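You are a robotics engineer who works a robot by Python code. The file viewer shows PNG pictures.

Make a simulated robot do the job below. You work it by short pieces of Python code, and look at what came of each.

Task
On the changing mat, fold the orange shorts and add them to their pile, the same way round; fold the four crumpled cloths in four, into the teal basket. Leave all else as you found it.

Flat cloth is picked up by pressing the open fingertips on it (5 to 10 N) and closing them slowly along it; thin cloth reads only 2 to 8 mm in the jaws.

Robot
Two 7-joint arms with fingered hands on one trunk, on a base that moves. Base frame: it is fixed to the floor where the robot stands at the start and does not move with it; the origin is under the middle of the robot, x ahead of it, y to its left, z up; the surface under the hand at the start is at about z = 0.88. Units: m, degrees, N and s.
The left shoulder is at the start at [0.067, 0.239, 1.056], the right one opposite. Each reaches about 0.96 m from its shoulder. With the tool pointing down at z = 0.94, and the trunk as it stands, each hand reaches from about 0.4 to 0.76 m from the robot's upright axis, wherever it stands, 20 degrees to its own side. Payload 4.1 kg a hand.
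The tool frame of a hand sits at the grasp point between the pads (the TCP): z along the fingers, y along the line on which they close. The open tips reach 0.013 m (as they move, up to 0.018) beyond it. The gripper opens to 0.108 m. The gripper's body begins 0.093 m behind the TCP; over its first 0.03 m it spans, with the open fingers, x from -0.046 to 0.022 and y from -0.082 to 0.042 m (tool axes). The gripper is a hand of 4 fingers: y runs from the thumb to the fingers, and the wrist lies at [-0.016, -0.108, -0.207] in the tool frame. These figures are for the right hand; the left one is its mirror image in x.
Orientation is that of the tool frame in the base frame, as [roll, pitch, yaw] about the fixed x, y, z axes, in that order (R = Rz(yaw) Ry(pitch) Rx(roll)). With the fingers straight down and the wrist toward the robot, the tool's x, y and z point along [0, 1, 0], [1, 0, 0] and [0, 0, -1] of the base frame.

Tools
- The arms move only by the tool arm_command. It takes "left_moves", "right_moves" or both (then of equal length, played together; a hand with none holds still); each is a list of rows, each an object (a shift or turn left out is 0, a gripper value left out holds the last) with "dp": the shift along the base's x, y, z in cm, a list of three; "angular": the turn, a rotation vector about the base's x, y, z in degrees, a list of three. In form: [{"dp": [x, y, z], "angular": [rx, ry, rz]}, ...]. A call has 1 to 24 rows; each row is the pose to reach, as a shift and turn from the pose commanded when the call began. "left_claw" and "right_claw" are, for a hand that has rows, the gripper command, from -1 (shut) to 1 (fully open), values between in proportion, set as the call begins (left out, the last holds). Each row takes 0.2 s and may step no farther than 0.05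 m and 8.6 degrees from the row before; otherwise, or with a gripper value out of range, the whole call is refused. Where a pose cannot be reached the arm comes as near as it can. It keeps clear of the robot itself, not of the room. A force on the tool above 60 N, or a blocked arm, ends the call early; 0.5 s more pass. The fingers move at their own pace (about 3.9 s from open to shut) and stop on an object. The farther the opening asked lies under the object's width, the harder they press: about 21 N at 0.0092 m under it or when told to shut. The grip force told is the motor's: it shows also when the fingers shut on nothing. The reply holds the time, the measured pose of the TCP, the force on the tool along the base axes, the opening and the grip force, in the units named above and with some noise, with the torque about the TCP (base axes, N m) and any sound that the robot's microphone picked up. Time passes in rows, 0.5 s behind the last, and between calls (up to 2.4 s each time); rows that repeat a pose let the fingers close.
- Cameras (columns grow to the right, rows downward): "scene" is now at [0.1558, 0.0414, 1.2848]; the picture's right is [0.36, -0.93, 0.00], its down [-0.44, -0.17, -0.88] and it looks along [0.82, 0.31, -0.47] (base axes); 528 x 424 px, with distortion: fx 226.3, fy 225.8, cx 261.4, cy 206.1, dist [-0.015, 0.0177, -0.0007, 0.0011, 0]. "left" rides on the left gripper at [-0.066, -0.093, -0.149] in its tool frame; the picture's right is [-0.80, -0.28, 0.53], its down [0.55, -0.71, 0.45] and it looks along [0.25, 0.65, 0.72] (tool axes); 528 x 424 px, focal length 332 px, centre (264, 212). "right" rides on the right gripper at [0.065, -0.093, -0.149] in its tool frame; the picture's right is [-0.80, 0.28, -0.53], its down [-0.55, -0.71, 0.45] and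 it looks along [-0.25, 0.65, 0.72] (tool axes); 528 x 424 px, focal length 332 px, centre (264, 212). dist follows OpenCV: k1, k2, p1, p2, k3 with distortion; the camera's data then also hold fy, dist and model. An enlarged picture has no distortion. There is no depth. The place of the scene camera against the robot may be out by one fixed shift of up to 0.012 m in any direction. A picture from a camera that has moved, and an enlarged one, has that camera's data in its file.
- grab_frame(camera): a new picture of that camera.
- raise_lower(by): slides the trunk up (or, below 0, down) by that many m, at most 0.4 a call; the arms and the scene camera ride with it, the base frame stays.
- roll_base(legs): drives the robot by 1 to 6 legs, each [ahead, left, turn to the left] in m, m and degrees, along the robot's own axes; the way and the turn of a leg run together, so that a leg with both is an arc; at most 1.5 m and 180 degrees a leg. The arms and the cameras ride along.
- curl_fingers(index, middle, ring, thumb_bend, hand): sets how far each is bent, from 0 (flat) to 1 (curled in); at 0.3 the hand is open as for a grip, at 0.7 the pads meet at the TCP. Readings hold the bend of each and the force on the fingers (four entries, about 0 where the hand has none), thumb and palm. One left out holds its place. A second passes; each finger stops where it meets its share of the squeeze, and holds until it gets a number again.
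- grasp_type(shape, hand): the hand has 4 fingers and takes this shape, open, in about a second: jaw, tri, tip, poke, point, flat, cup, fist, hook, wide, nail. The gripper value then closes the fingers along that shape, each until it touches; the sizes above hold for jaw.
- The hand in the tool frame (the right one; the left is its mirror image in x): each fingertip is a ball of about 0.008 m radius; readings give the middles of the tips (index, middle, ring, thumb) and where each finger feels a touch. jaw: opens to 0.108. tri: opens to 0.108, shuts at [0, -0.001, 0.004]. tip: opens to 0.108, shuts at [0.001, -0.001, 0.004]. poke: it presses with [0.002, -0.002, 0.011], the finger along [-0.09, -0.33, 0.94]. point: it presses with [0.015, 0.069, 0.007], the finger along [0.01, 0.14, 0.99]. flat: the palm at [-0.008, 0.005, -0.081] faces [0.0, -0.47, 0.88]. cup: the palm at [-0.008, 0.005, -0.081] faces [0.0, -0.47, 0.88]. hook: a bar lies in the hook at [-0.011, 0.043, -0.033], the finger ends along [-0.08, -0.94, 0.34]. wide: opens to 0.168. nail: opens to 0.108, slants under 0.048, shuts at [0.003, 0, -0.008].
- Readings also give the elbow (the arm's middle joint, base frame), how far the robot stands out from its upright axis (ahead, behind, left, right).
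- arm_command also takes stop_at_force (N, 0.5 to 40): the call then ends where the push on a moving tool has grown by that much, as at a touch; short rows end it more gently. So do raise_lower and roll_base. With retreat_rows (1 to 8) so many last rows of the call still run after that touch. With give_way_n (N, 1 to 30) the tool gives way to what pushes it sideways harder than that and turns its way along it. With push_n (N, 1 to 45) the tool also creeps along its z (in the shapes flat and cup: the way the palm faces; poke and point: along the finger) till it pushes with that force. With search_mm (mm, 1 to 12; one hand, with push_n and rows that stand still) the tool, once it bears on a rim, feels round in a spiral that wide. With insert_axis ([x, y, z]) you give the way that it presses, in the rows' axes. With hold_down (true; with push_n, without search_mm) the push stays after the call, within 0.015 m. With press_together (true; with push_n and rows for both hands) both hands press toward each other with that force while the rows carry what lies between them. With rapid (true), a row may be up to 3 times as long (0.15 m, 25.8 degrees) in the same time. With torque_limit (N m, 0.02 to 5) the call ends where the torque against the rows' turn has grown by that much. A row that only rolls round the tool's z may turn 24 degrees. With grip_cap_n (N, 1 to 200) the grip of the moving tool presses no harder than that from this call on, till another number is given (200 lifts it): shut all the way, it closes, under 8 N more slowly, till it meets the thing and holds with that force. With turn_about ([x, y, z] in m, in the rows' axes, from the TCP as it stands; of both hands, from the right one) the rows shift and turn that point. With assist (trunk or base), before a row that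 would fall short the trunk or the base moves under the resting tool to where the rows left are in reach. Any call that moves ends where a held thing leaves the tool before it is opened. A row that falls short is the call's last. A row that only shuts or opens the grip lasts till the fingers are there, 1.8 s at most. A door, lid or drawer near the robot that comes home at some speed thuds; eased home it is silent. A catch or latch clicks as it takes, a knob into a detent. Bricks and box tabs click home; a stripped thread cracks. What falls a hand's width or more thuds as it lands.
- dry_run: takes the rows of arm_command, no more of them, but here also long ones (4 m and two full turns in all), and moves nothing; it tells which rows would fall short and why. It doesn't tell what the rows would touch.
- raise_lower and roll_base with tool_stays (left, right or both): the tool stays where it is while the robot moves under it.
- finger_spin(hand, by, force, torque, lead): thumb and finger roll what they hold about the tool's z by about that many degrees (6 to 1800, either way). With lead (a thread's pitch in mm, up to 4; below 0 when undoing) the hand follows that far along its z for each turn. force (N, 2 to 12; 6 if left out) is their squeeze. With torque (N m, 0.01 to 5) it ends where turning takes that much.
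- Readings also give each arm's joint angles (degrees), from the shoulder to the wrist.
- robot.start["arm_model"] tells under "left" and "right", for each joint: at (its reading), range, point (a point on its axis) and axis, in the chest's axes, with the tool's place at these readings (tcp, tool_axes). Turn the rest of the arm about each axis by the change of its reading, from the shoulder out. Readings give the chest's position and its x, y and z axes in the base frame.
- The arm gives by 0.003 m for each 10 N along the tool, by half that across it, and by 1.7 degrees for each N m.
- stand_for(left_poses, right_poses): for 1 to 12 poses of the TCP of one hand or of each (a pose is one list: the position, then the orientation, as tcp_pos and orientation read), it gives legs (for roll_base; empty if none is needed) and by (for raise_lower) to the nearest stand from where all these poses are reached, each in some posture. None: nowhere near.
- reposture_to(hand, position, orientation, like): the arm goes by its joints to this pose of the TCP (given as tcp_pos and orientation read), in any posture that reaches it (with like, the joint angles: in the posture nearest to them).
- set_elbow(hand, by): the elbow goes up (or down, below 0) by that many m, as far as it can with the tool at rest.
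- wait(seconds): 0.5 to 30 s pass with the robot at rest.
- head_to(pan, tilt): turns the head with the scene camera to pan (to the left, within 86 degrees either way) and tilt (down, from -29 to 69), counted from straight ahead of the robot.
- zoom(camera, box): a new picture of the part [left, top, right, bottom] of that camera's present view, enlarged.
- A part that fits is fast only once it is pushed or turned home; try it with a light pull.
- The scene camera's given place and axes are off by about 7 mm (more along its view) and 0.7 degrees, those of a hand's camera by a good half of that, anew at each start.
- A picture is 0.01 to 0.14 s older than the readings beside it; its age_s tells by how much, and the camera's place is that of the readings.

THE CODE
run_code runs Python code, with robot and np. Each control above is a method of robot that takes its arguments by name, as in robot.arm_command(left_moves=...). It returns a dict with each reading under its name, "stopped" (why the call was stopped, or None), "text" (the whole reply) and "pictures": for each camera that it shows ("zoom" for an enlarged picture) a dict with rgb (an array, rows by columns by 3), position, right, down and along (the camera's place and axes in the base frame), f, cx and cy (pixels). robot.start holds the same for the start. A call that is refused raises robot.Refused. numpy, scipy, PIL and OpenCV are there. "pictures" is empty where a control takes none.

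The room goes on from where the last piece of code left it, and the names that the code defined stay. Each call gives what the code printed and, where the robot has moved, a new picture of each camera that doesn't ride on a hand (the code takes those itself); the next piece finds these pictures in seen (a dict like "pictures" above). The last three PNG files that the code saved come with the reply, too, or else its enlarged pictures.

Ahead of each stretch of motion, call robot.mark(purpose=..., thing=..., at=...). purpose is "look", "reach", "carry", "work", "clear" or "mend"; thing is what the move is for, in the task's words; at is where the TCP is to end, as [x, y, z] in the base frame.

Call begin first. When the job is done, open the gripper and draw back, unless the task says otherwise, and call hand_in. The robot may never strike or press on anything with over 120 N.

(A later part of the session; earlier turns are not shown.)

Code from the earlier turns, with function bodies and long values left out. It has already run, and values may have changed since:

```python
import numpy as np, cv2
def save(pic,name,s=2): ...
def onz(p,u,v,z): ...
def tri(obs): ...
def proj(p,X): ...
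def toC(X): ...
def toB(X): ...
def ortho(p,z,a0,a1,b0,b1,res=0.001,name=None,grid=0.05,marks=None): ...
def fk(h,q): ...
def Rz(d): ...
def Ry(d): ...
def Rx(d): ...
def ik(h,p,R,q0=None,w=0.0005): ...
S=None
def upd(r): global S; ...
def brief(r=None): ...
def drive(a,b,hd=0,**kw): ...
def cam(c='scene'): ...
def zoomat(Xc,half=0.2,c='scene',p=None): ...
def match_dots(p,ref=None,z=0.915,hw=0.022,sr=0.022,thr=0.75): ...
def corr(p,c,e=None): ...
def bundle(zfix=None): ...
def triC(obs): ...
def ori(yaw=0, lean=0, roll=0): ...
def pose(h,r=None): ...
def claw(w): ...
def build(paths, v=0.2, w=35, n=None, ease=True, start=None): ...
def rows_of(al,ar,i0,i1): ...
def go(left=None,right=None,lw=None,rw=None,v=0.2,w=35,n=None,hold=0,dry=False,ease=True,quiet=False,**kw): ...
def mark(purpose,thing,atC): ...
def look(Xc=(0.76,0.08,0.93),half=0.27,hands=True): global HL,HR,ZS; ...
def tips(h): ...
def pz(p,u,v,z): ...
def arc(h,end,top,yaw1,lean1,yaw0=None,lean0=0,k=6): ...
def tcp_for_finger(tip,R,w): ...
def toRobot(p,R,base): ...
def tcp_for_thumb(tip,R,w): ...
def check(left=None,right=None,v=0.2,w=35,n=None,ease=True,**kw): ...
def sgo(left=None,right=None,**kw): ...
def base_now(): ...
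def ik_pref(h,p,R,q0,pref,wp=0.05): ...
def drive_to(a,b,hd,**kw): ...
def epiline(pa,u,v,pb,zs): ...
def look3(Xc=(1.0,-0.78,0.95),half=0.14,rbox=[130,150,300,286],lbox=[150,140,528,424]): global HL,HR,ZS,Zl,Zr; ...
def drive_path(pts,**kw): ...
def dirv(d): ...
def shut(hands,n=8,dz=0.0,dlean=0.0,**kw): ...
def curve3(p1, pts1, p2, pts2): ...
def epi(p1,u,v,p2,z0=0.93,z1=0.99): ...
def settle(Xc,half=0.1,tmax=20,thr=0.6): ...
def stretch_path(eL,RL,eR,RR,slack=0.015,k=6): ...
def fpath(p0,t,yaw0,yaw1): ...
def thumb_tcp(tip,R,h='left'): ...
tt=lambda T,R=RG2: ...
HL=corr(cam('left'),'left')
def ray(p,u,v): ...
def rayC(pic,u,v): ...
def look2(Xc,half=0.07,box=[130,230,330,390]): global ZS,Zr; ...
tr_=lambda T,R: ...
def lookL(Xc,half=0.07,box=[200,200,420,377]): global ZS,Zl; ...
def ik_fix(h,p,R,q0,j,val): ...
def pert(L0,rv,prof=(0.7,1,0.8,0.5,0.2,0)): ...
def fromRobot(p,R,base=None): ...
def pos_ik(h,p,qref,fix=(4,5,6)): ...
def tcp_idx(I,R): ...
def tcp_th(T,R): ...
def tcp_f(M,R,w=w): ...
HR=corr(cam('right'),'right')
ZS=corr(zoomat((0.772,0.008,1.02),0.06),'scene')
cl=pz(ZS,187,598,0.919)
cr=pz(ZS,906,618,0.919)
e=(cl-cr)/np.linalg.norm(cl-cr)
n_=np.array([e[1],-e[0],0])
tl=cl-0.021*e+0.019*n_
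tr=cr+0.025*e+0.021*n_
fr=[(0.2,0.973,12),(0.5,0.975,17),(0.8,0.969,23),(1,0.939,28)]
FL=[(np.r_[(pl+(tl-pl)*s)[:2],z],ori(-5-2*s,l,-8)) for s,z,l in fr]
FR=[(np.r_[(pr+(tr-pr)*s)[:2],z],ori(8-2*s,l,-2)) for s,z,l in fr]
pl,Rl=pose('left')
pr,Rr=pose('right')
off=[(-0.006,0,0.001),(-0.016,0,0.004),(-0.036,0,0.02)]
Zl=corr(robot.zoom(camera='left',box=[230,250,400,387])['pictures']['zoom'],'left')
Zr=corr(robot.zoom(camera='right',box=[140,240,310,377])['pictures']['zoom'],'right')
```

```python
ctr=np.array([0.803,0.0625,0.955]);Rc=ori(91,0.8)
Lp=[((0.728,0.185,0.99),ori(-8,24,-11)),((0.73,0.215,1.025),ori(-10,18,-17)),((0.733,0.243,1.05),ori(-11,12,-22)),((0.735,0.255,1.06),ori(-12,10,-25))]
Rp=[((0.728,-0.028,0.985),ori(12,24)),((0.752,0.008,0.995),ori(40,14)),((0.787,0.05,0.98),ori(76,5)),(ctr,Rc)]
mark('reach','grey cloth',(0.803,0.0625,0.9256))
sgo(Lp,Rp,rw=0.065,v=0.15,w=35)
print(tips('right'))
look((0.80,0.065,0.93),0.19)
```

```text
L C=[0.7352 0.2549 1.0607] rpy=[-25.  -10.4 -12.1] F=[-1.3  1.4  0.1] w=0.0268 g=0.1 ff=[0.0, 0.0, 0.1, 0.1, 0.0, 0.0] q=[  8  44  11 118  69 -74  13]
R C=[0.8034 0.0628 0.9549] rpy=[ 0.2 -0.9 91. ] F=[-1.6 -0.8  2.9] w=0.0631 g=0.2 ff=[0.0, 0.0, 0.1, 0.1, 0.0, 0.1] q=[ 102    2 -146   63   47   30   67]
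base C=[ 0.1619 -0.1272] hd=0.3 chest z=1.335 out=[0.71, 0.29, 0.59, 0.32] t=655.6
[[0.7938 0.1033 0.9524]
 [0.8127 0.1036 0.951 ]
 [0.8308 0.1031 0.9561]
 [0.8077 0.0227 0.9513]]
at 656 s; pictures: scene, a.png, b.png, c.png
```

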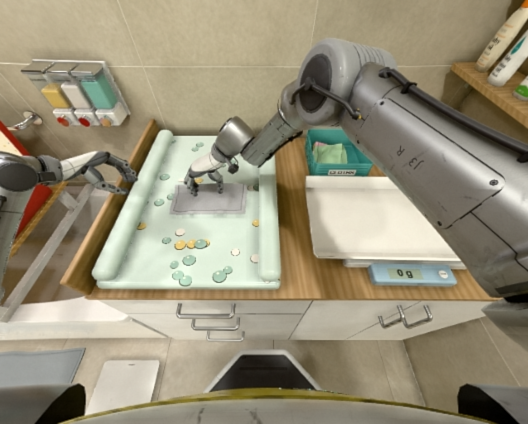

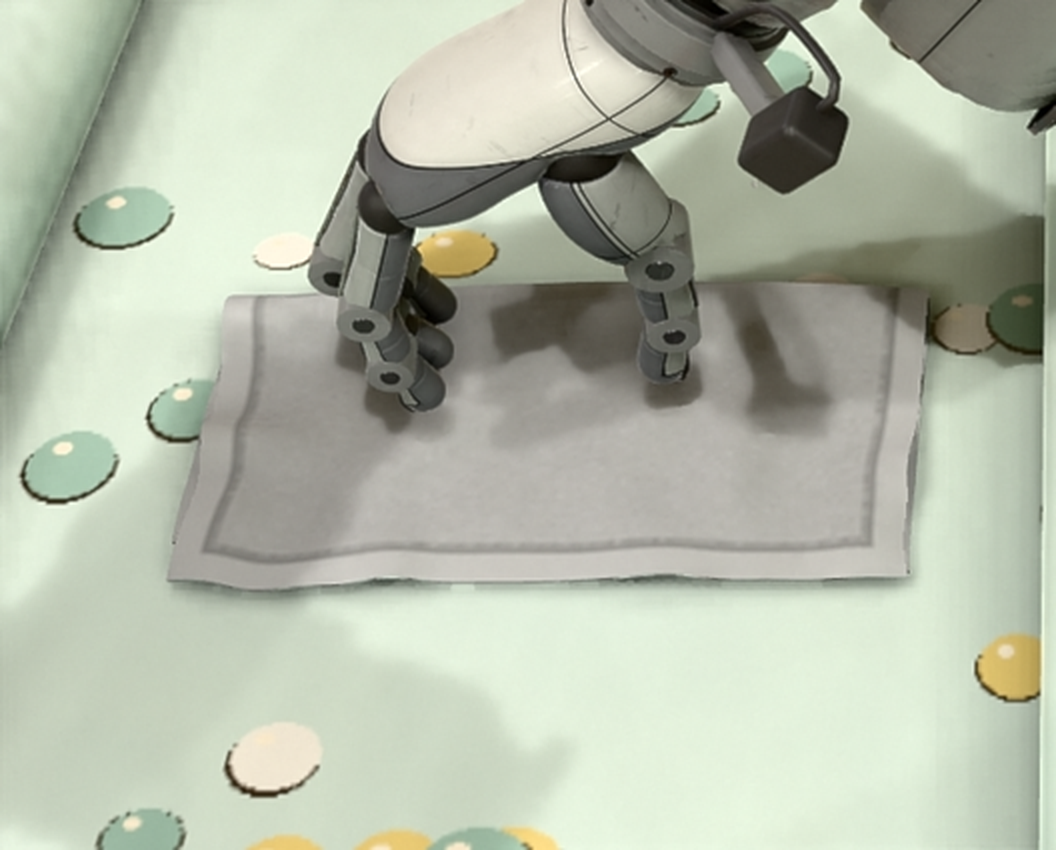

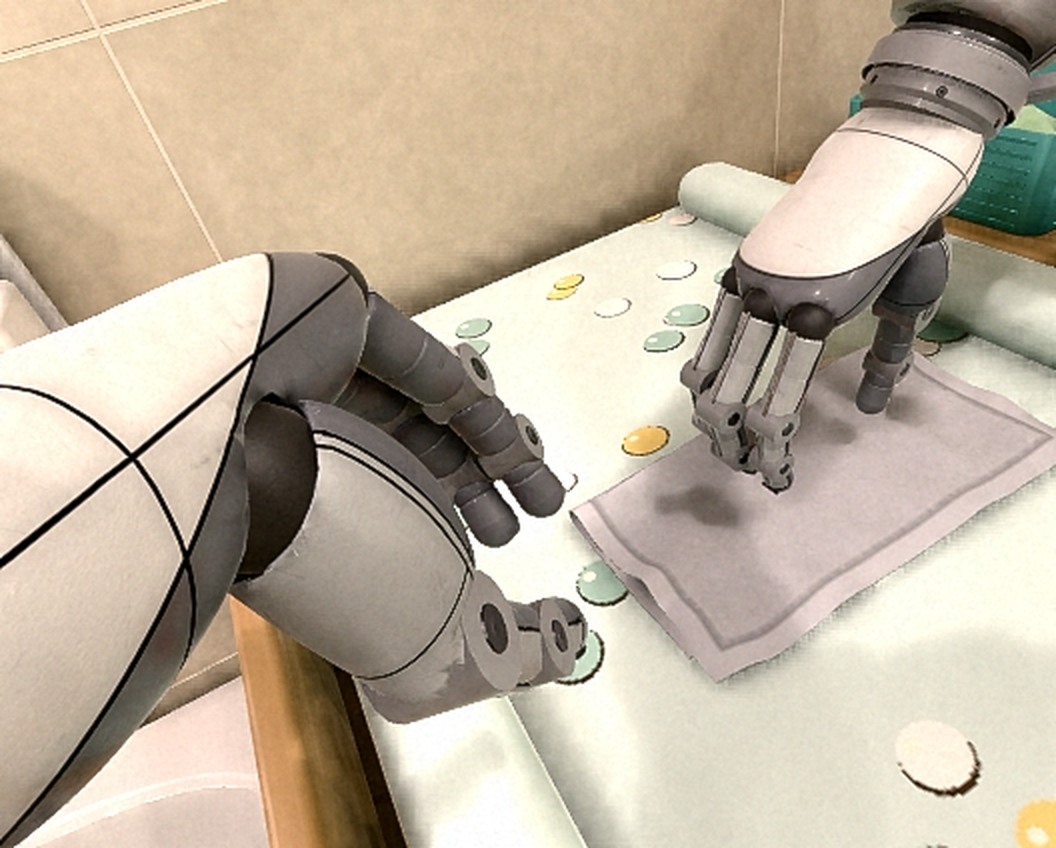

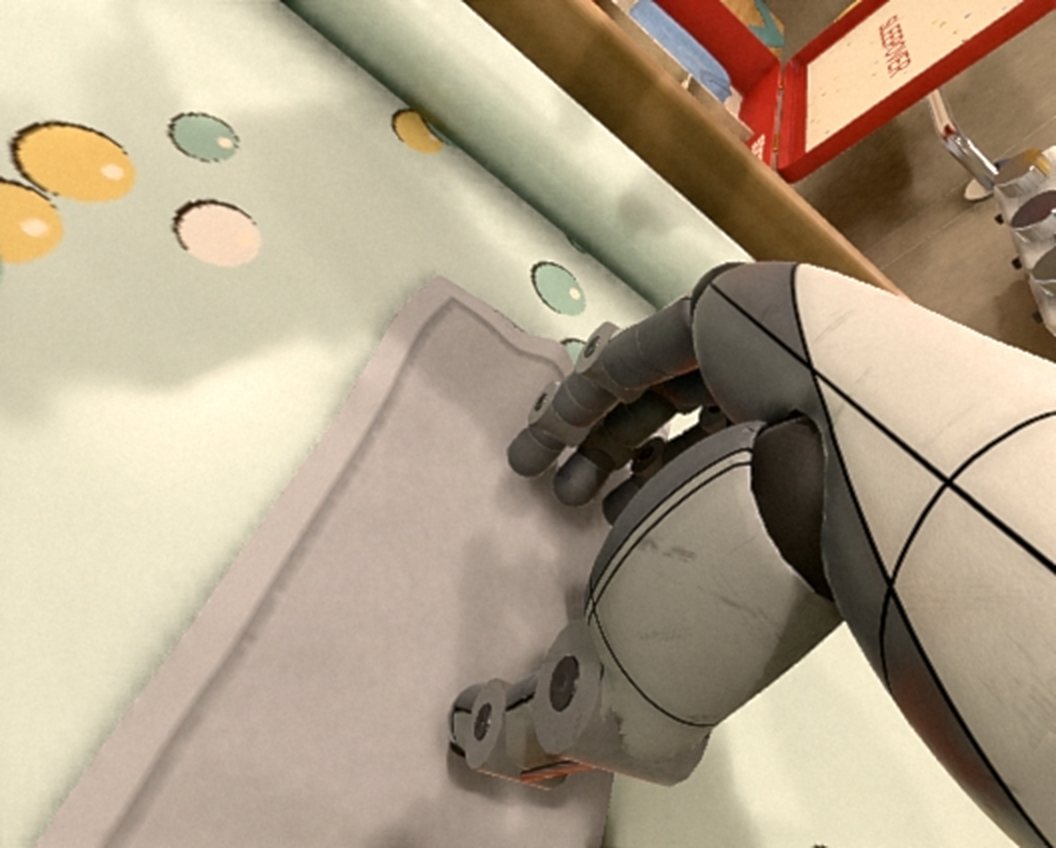

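```python
cs=[pz(ZS,167,580,0.921),pz(ZS,909,575,0.921),pz(ZS,929,287,0.9245),pz(ZS,226,296,0.931)]
print(np.array(cs),np.mean(cs,0))
g=np.array([0.802,0.0625,0.9256])
up=[(g,Rc),((0.802,0.0625,1.045),ori(91,2))]
carry=[((0.80,0.02,1.11),ori(78,4)),((0.80,-0.08,1.135),ori(55,6)),((0.83,-0.25,1.135),ori(22,9)),((0.87,-0.405,1.125),ori(0,10,0))]
bl=[((0.905,-0.411,1.08),ori(0,8)),((0.945,-0.411,1.045),ori(0,7)),((0.988,-0.411,1.005),ori(0,7)),((1.028,-0.411,0.977),ori(0,8)),((1.06,-0.411,0.951),ori(0,10))]
print(check(None,up),check(None,up+carry),check(None,up+carry+bl))
```

```text
[[ 0.7361  0.1854  0.921 ]
 [ 0.7393 -0.0636  0.921 ]
 [ 0.8694 -0.0649  0.9245]
 [ 0.8575  0.1918  0.931 ]] [0.8006 0.0622 0.9244]
True True True
at 656 s; pictures: scene
```

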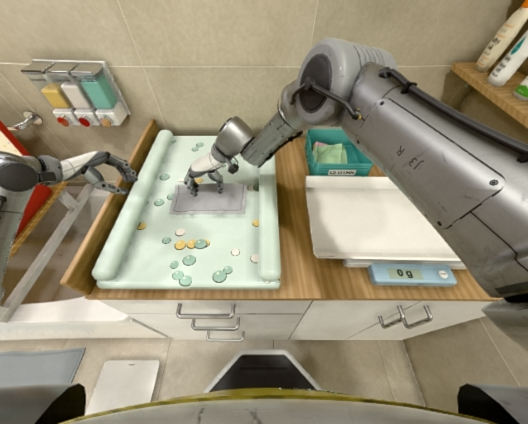

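```python
g=np.array([0.803,0.0622,0.9256])
F0=np.array(S['right_ft_force'])
r=go(right=[(g,Rc)],n=7,hold=2)
print(F0,S['right_mean force'],tips('right'))
```

```text
L C=[0.7347 0.2553 1.0606] rpy=[-25.2 -10.1 -12. ] F=[-0.3  1.6  0.3] w=0.0268 g=0.1 ff=[0.0, 0.1, 0.1, 0.1, 0.0, 0.0] q=[  8  44  11 118  69 -74  14]
R C=[0.8035 0.0627 0.9286] rpy=[-0.3 -0.6 91. ] F=[-2.3  0.8  8.2] w=0.0635 g=0.0 ff=[0.2, 0.1, 0.0, 0.1, 0.0, 0.0] q=[  95    4 -140   56   31   29   76]
base C=[ 0.1619 -0.1271] hd=0.3 chest z=1.333 out=[0.7, 0.29, 0.59, 0.31] t=657.6
[-1.2 -1.3  2.9] [-2.37, -0.23, 8.03] [[0.794  0.1032 0.9258]
 [0.813  0.1035 0.9246]
 [0.8309 0.103  0.9299]
 [0.808  0.0226 0.9252]]
at 658 s; pictures: scene
```

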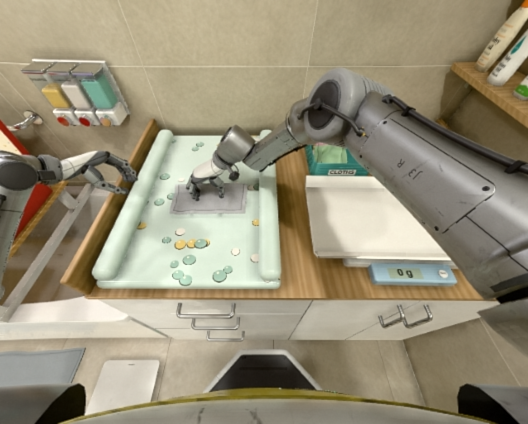

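```python
mark('work','grey cloth',(0.803,0.0622,1.045))
shut(['right'],13,dlean=1.2)
print(tips('right'))
look((0.80,0.065,0.94),0.15)
```

```text
L C=[0.7347 0.2551 1.0608] rpy=[-25.2 -10.1 -12. ] F=[-0.8  1.7  0.2] w=0.0268 g=0.1 ff=[0.0, 0.1, 0.0, 0.0, 0.0, 0.0] q=[  8  44  11 118  69 -74  14]
R C=[0.8036 0.0626 0.9293] rpy=[-0.2 -2.  90.9] F=[-0.9  0.1  9.8] w=0.0000 g=21.3 ff=[0.1, 0.1, 0.0, 0.1, 0.0, 0.2] q=[  89    7 -128   51    7   30   88]
base C=[ 0.1619 -0.1271] hd=0.3 chest z=1.334 out=[0.71, 0.29, 0.59, 0.31] t=663.7
[[0.7934 0.0633 0.9251]
 [0.8134 0.0655 0.9256]
 [0.8311 0.0646 0.9282]
 [0.8036 0.0495 0.9258]]
at 664 s; pictures: scene, a.png, b.png, c.png
```

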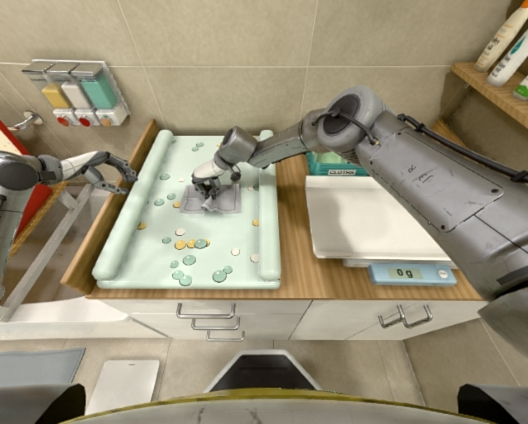

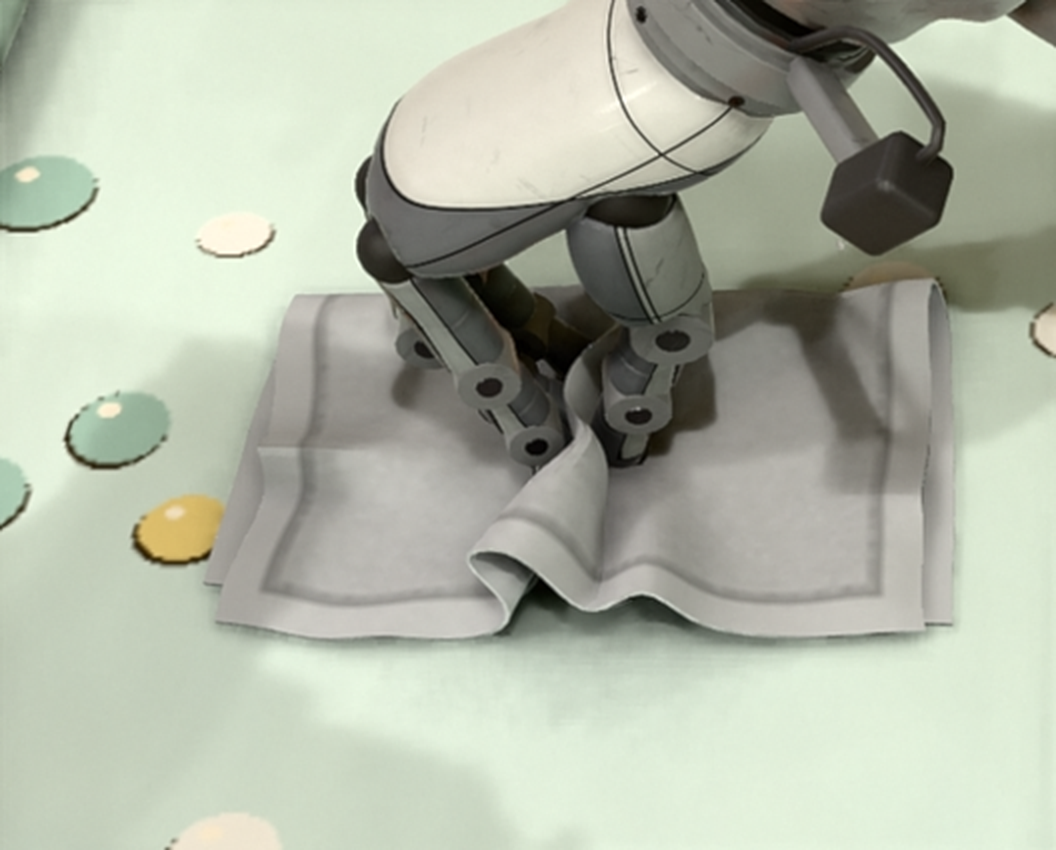

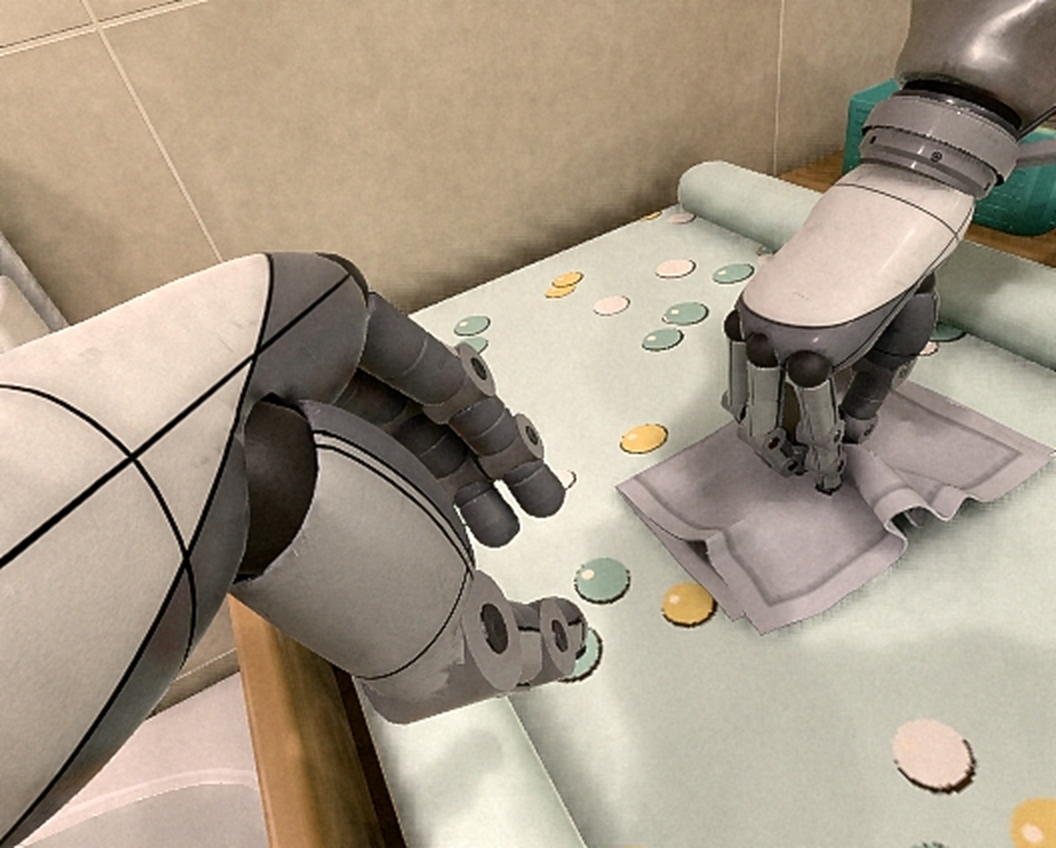

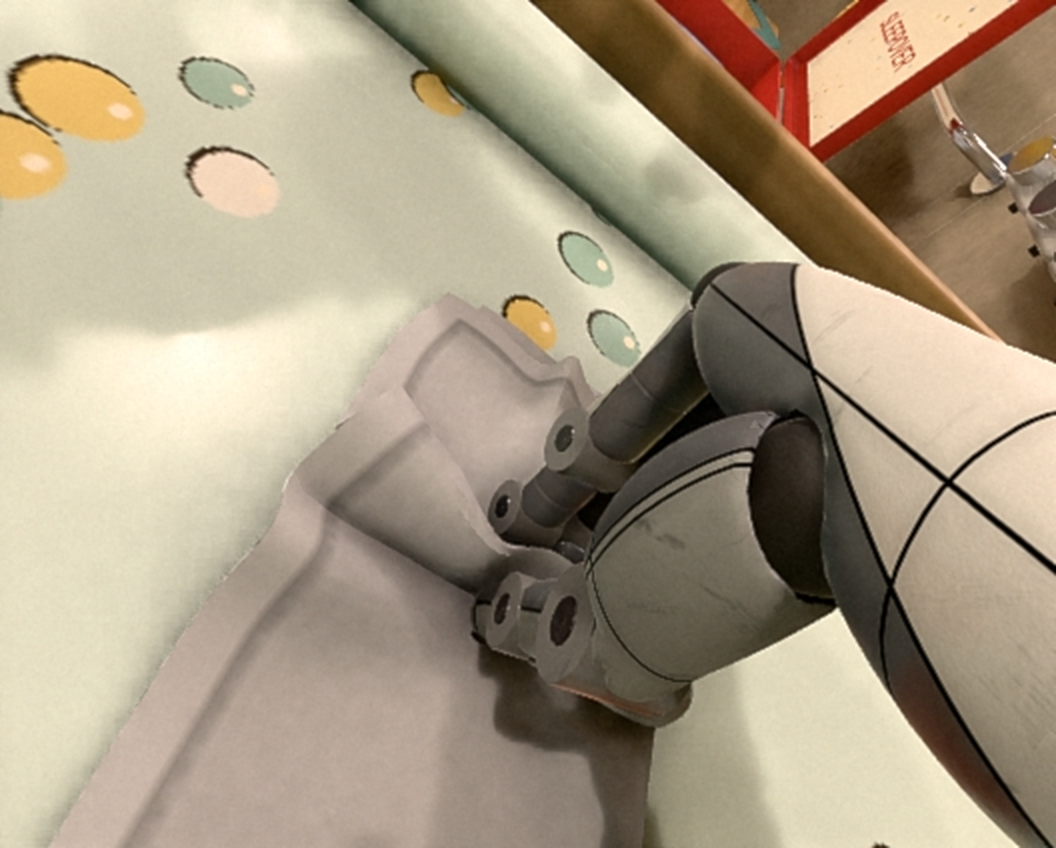

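```python
sgo(right=[((0.803,0.062,1.05),ori(91,2))],v=0.09)
print(tips('right'))
look((0.80,0.06,0.99),0.13)
```

```text
L C=[0.7351 0.2551 1.0606] rpy=[-25.2 -10.  -12. ] F=[-1.   1.5  0. ] w=0.0268 g=0.1 ff=[0.1, 0.1, 0.0, 0.0, 0.0, 0.1] q=[  8  44  11 118  69 -74  14]
R C=[0.8027 0.0612 1.0468] rpy=[ 0. -2. 91.] F=[-1.1 -0.2  1.9] w=0.0000 g=20.8 ff=[0.1, 0.1, 0.0, 0.0, 0.1, 0.0] q=[ 103   14 -127   64    9   31   94]
base C=[ 0.1619 -0.1271] hd=0.3 chest z=1.334 out=[0.72, 0.29, 0.59, 0.31] t=665.8
[[0.7938 0.0622 1.0433]
 [0.8098 0.0646 1.0435]
 [0.8301 0.0633 1.0457]
 [0.8027 0.0481 1.0433]]
at 667 s; pictures: scene, a.png, b.png, c.png
```

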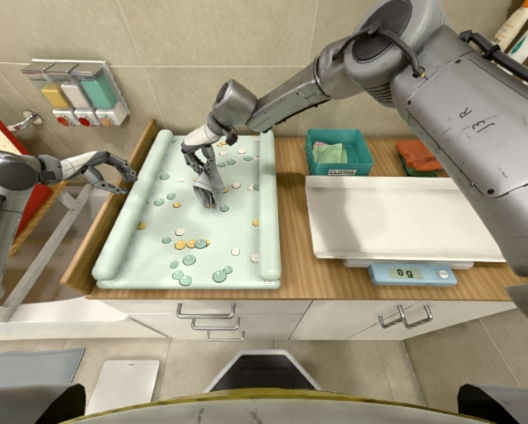

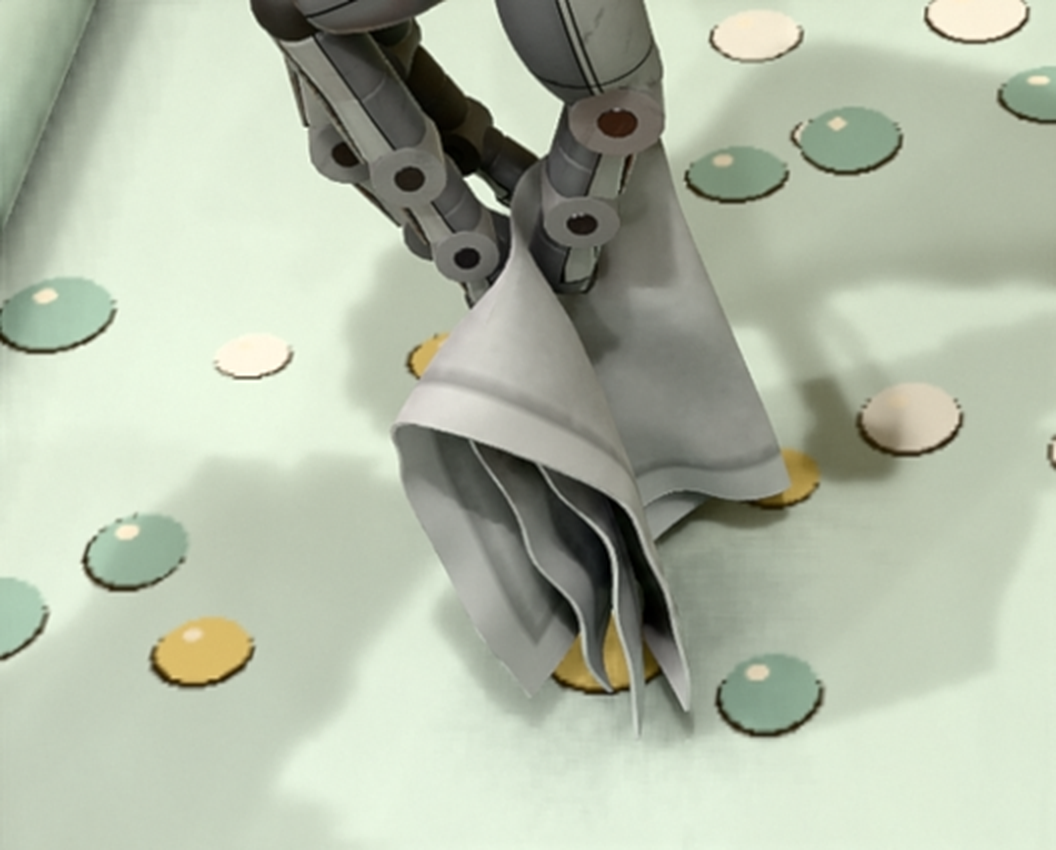

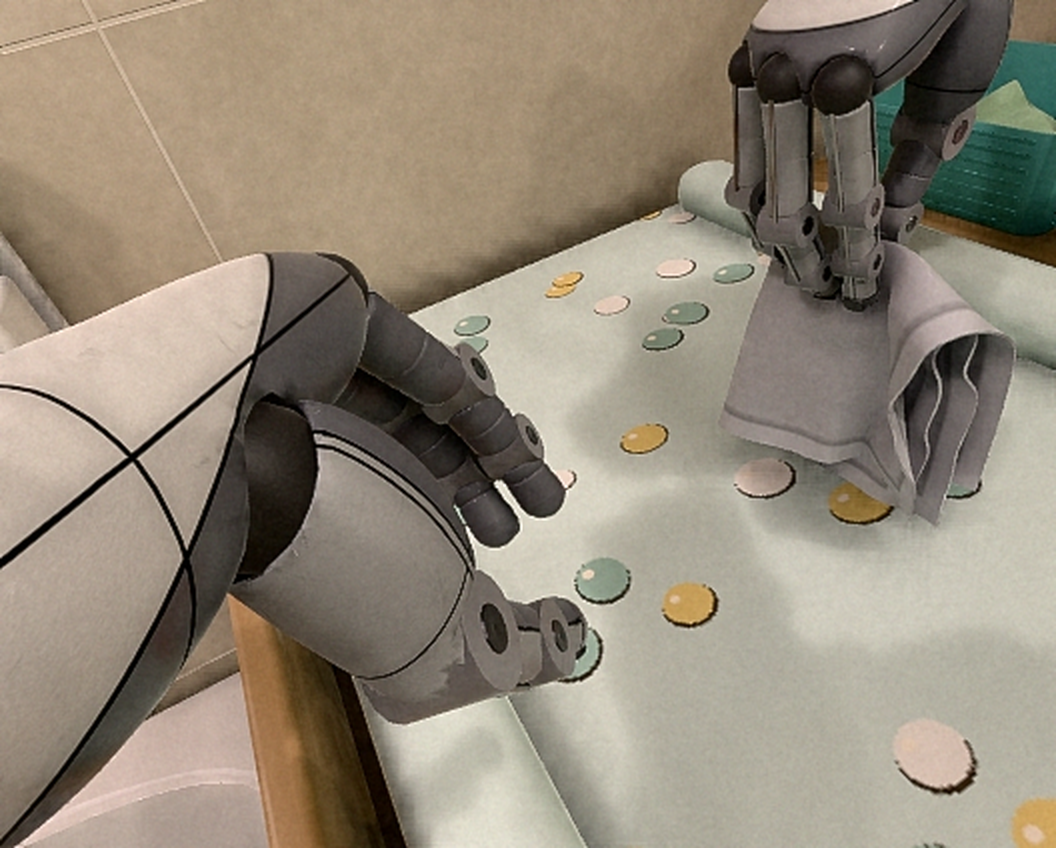

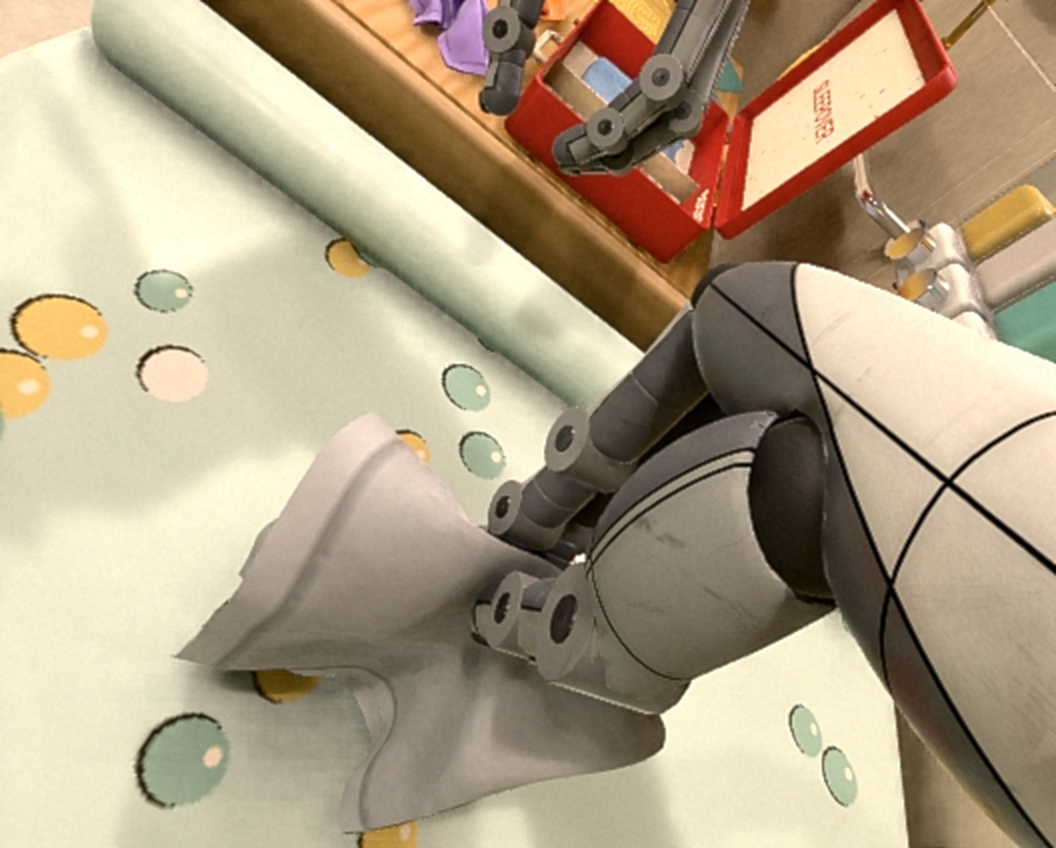

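```python
print(triC([(ZS,788,490),(HR,345,831)]),triC([(ZS,690,712),(HR,177,657),(HL,975,487)]),triC([(ZS,638,735),(HL,935,524)]))
mark('carry','grey cloth',(1.06,-0.411,0.951))
sgo(right=carry,v=0.2,w=35)
look((0.93,-0.41,1.0),0.18)
```

```text
(array([0.8217, 0.007 , 0.9367]), array([0.0004, 0.0004])) (array([0.7421, 0.0277, 0.9376]), array([0.0031, 0.0029, 0.0008])) (array([0.7478, 0.0431, 0.9169]), array([0.0005, 0.0005]))
L C=[0.735  0.2545 1.0607] rpy=[-25.2 -10.  -12. ] F=[-0.4 -0.1  0.3] w=0.0268 g=0.1 ff=[0.1, 0.0, 0.1, 0.0, 0.1, 0.0] q=[  8  44  11 118  69 -74  13]
R C=[ 0.8702 -0.404   1.1252] rpy=[-0.3 -9.7 -0.1] F=[-0.5  0.5  1.8] w=0.0000 g=20.9 ff=[0.1, 0.0, 0.0, 0.1, 0.0, 0.1] q=[ 102   70 -125  114   30  -40  105]
base C=[ 0.1619 -0.1271] hd=0.3 chest z=1.334 out=[0.75, 0.29, 0.58, 0.58] t=671.2
at 672 s; pictures: scene, a.png, b.png, c.png
```

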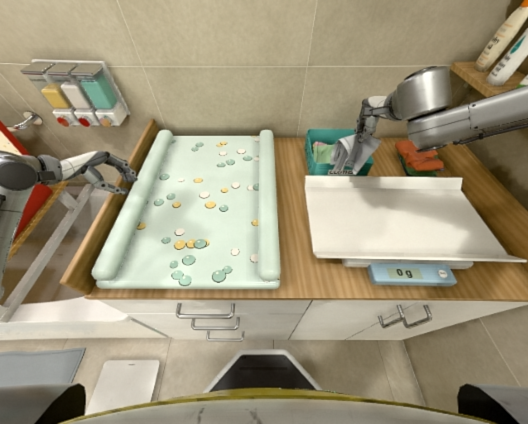

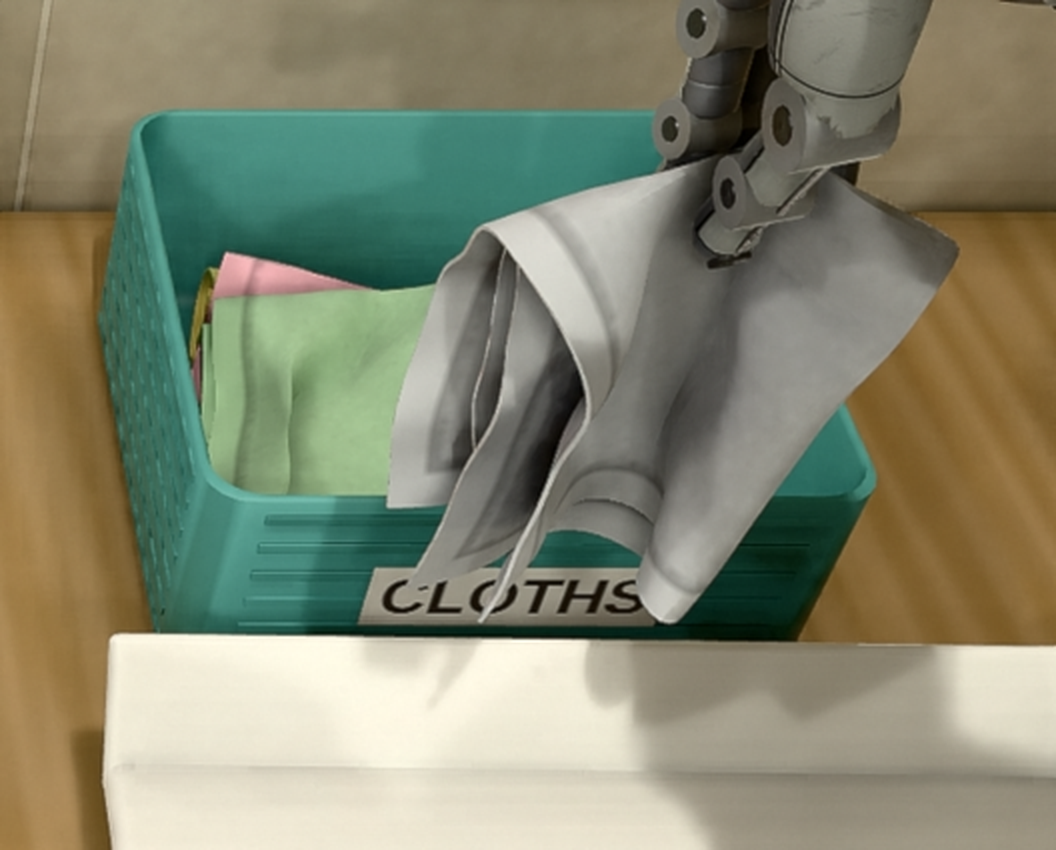

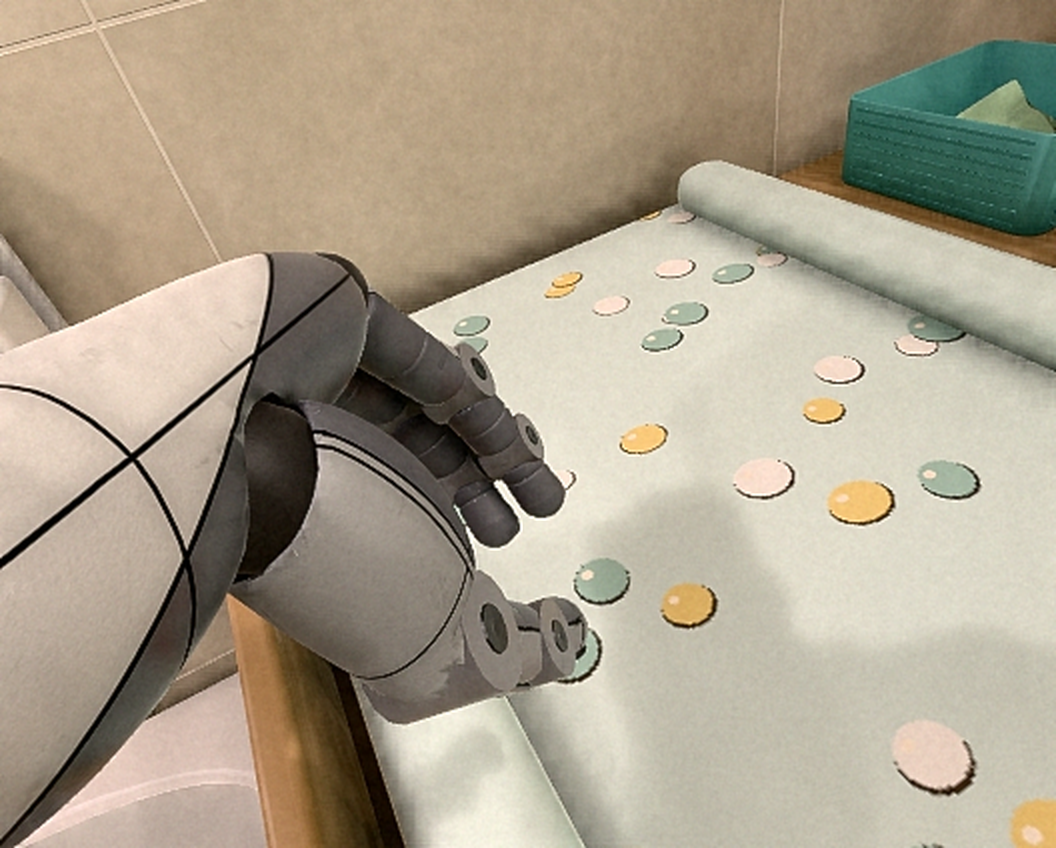

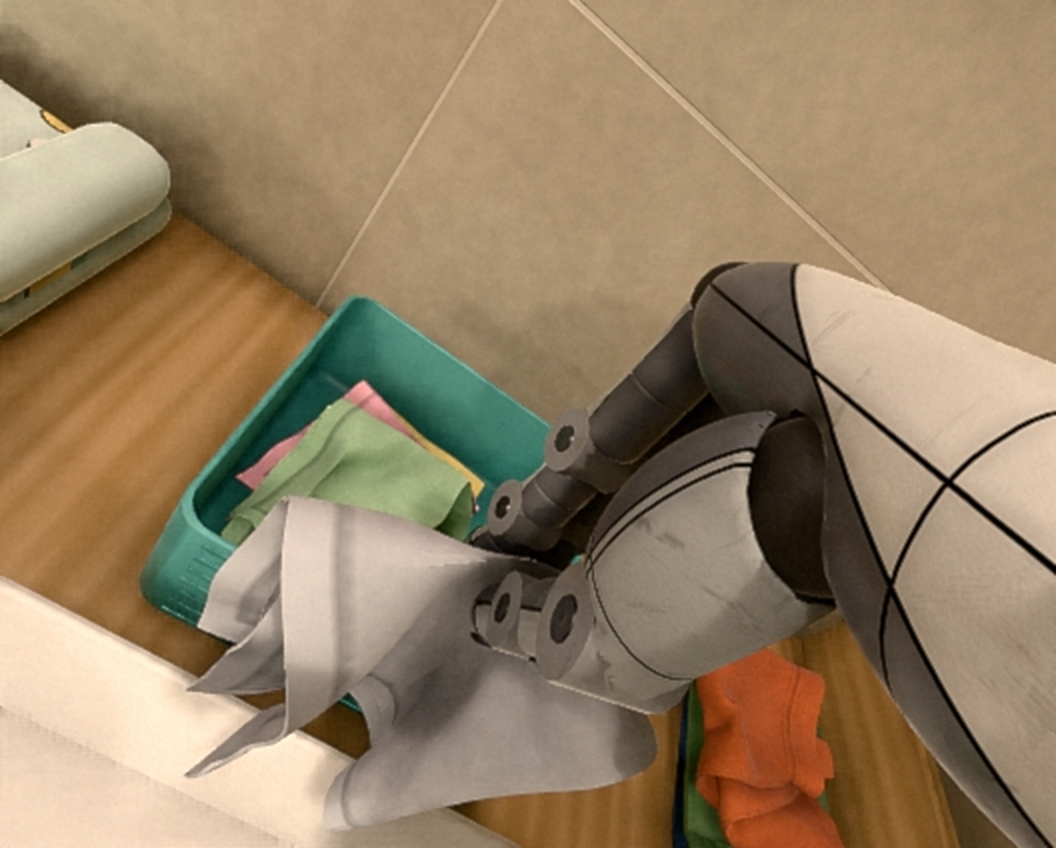

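```python
for a,b in [((388,506),(200,627)),((408,590),(188,690)),((480,622),(186,775)),((668,622),(330,825)),((958,247),(657,745)),((490,228),(286,497))]:
    print(triC([(ZS,*a),(HR,*b)]))
print('green far-left',triC([(ZS,215,298),(HR,341,399)]),'pink',triC([(ZS,226,252),(HR,363,381)]))
print('green tip',triC([(HL,1016,80),(HR,468,485)]))
print(check(None,bl,v=0.08))
```

```text
(array([ 0.8645, -0.3422,  1.021 ]), array([0.0014, 0.0014]))
(array([ 0.8534, -0.3515,  0.9984]), array([0.0013, 0.0013]))
(array([ 0.8257, -0.3636,  1.0122]), array([0.0015, 0.0015]))
(array([ 0.8299, -0.4169,  1.0091]), array([0.0007, 0.0007]))
(array([ 0.8424, -0.4556,  1.1273]), array([0.0002, 0.0002]))
(array([ 0.85  , -0.3394,  1.1272]), array([0.0003, 0.0003]))
green far-left (array([ 1.0914, -0.3408,  0.924 ]), array([0.001, 0.001])) pink (array([ 1.112 , -0.3465,  0.9301]), array([0.0006, 0.0006]))
green tip (array([ 1.0556, -0.438 ,  0.958 ]), array([0.0013, 0.0013]))
True
at 675 s; pictures: scene
```

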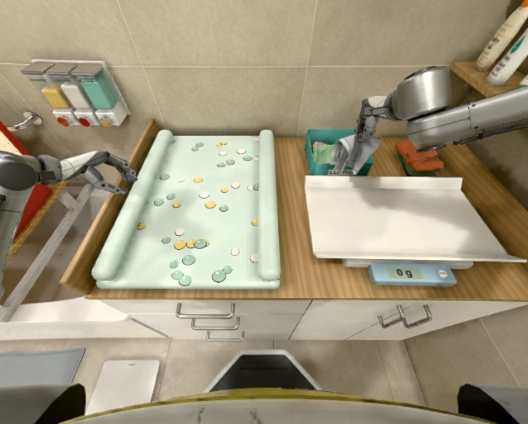

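```python
Zr=corr(robot.zoom(camera='right',box=[130,170,260,274])['pictures']['zoom'],'right');save(Zr,'a.png')
Zl=corr(robot.zoom(camera='left',box=[440,10,528,81])['pictures']['zoom'],'left');save(Zl,'b.png')
```

```text
at 678 s; pictures: a.png, b.png
```

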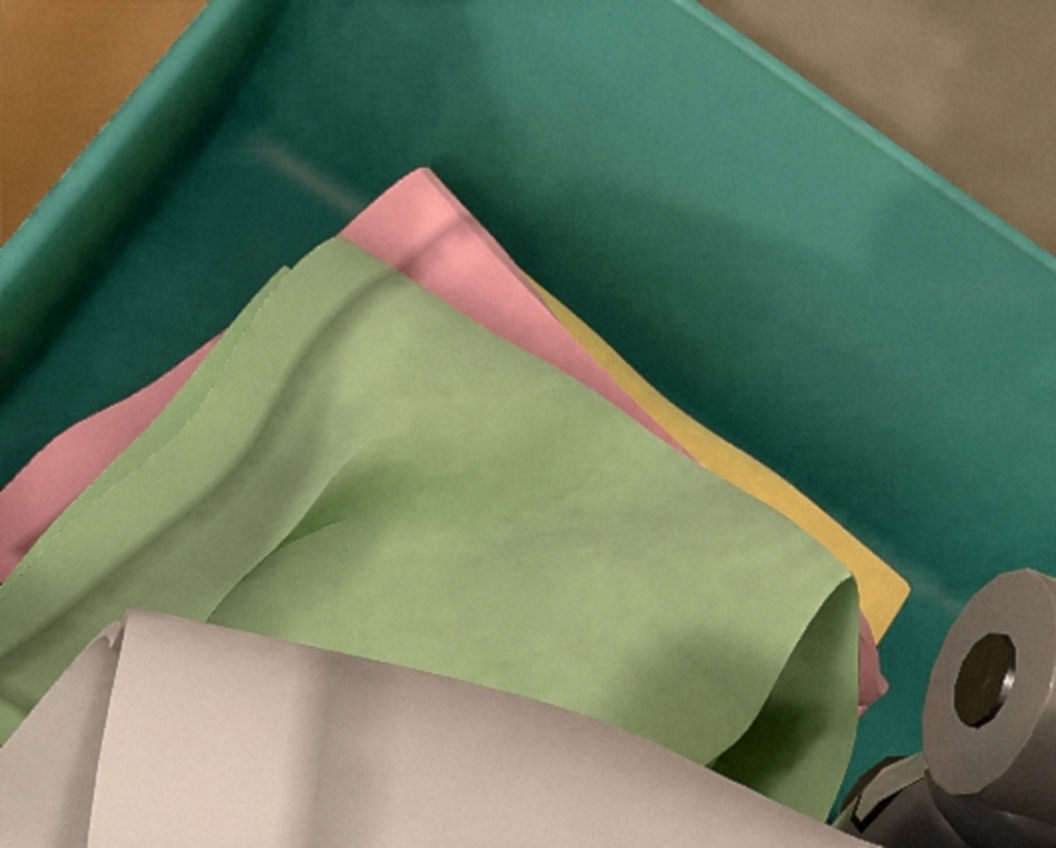

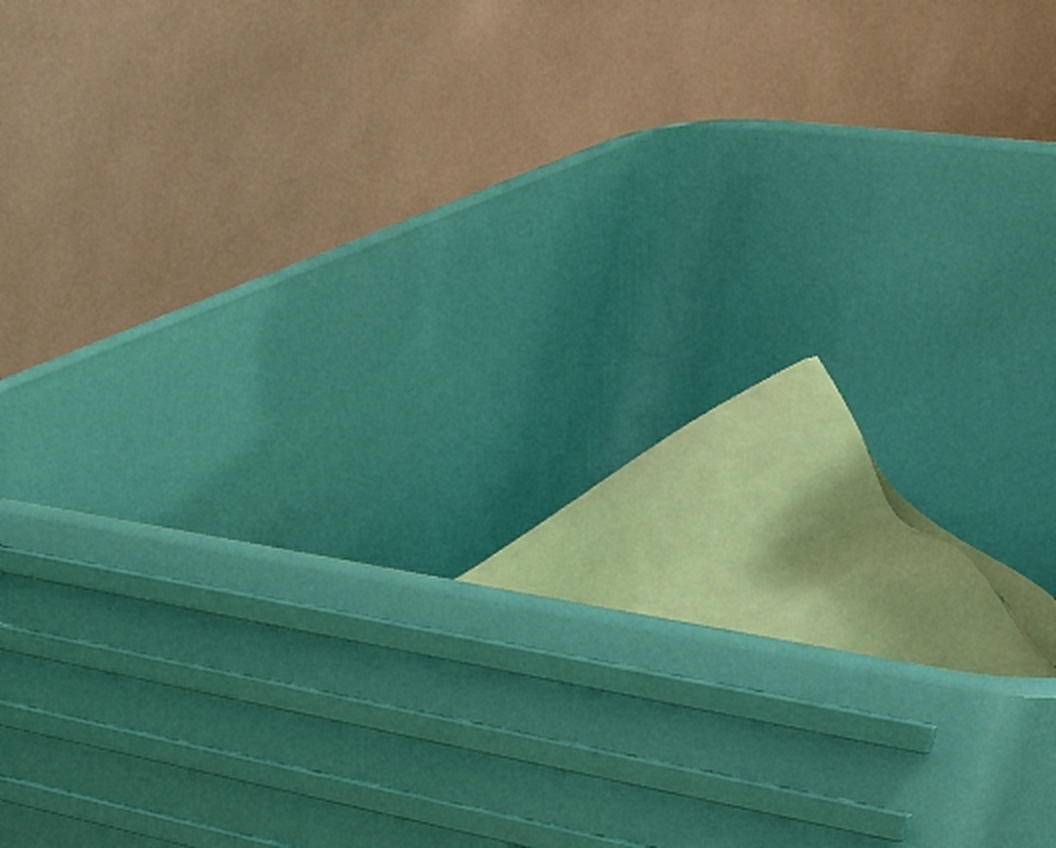

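```python
bl=[((0.908,-0.406,1.078),ori(0,8)),((0.948,-0.406,1.042),ori(0,7)),((0.99,-0.406,1.004),ori(0,7)),((1.03,-0.406,0.976),ori(0,8)),((1.062,-0.406,0.952),ori(0,10))]
sgo(right=bl,v=0.08)
ZS=corr(zoomat((1.02,-0.41,0.95),0.14),'scene');save(ZS,'a.png')
HR=corr(cam('right'),'right');save(HR,'c.png')
```

```text
L C=[0.7349 0.2549 1.0607] rpy=[-25.2 -10.1 -12. ] F=[-0.2  0.8  0.6] w=0.0268 g=0.0 ff=[0.1, 0.0, 0.0, 0.1, 0.0, 0.0] q=[  8  43  12 118  69 -75  13]
R C=[ 1.0619 -0.4063  0.952 ] rpy=[  0.  -10.2   0.2] F=[-2.  -0.1  0.7] w=0.0000 g=21.6 ff=[0.1, 0.1, 0.0, 0.0, 0.0, 0.1] q=[  80   35 -126   50   47  -11   94]
base C=[ 0.1619 -0.1271] hd=0.3 chest z=1.335 out=[0.94, 0.29, 0.58, 0.43] t=685.7
at 686 s; pictures: scene, a.png, c.png
```

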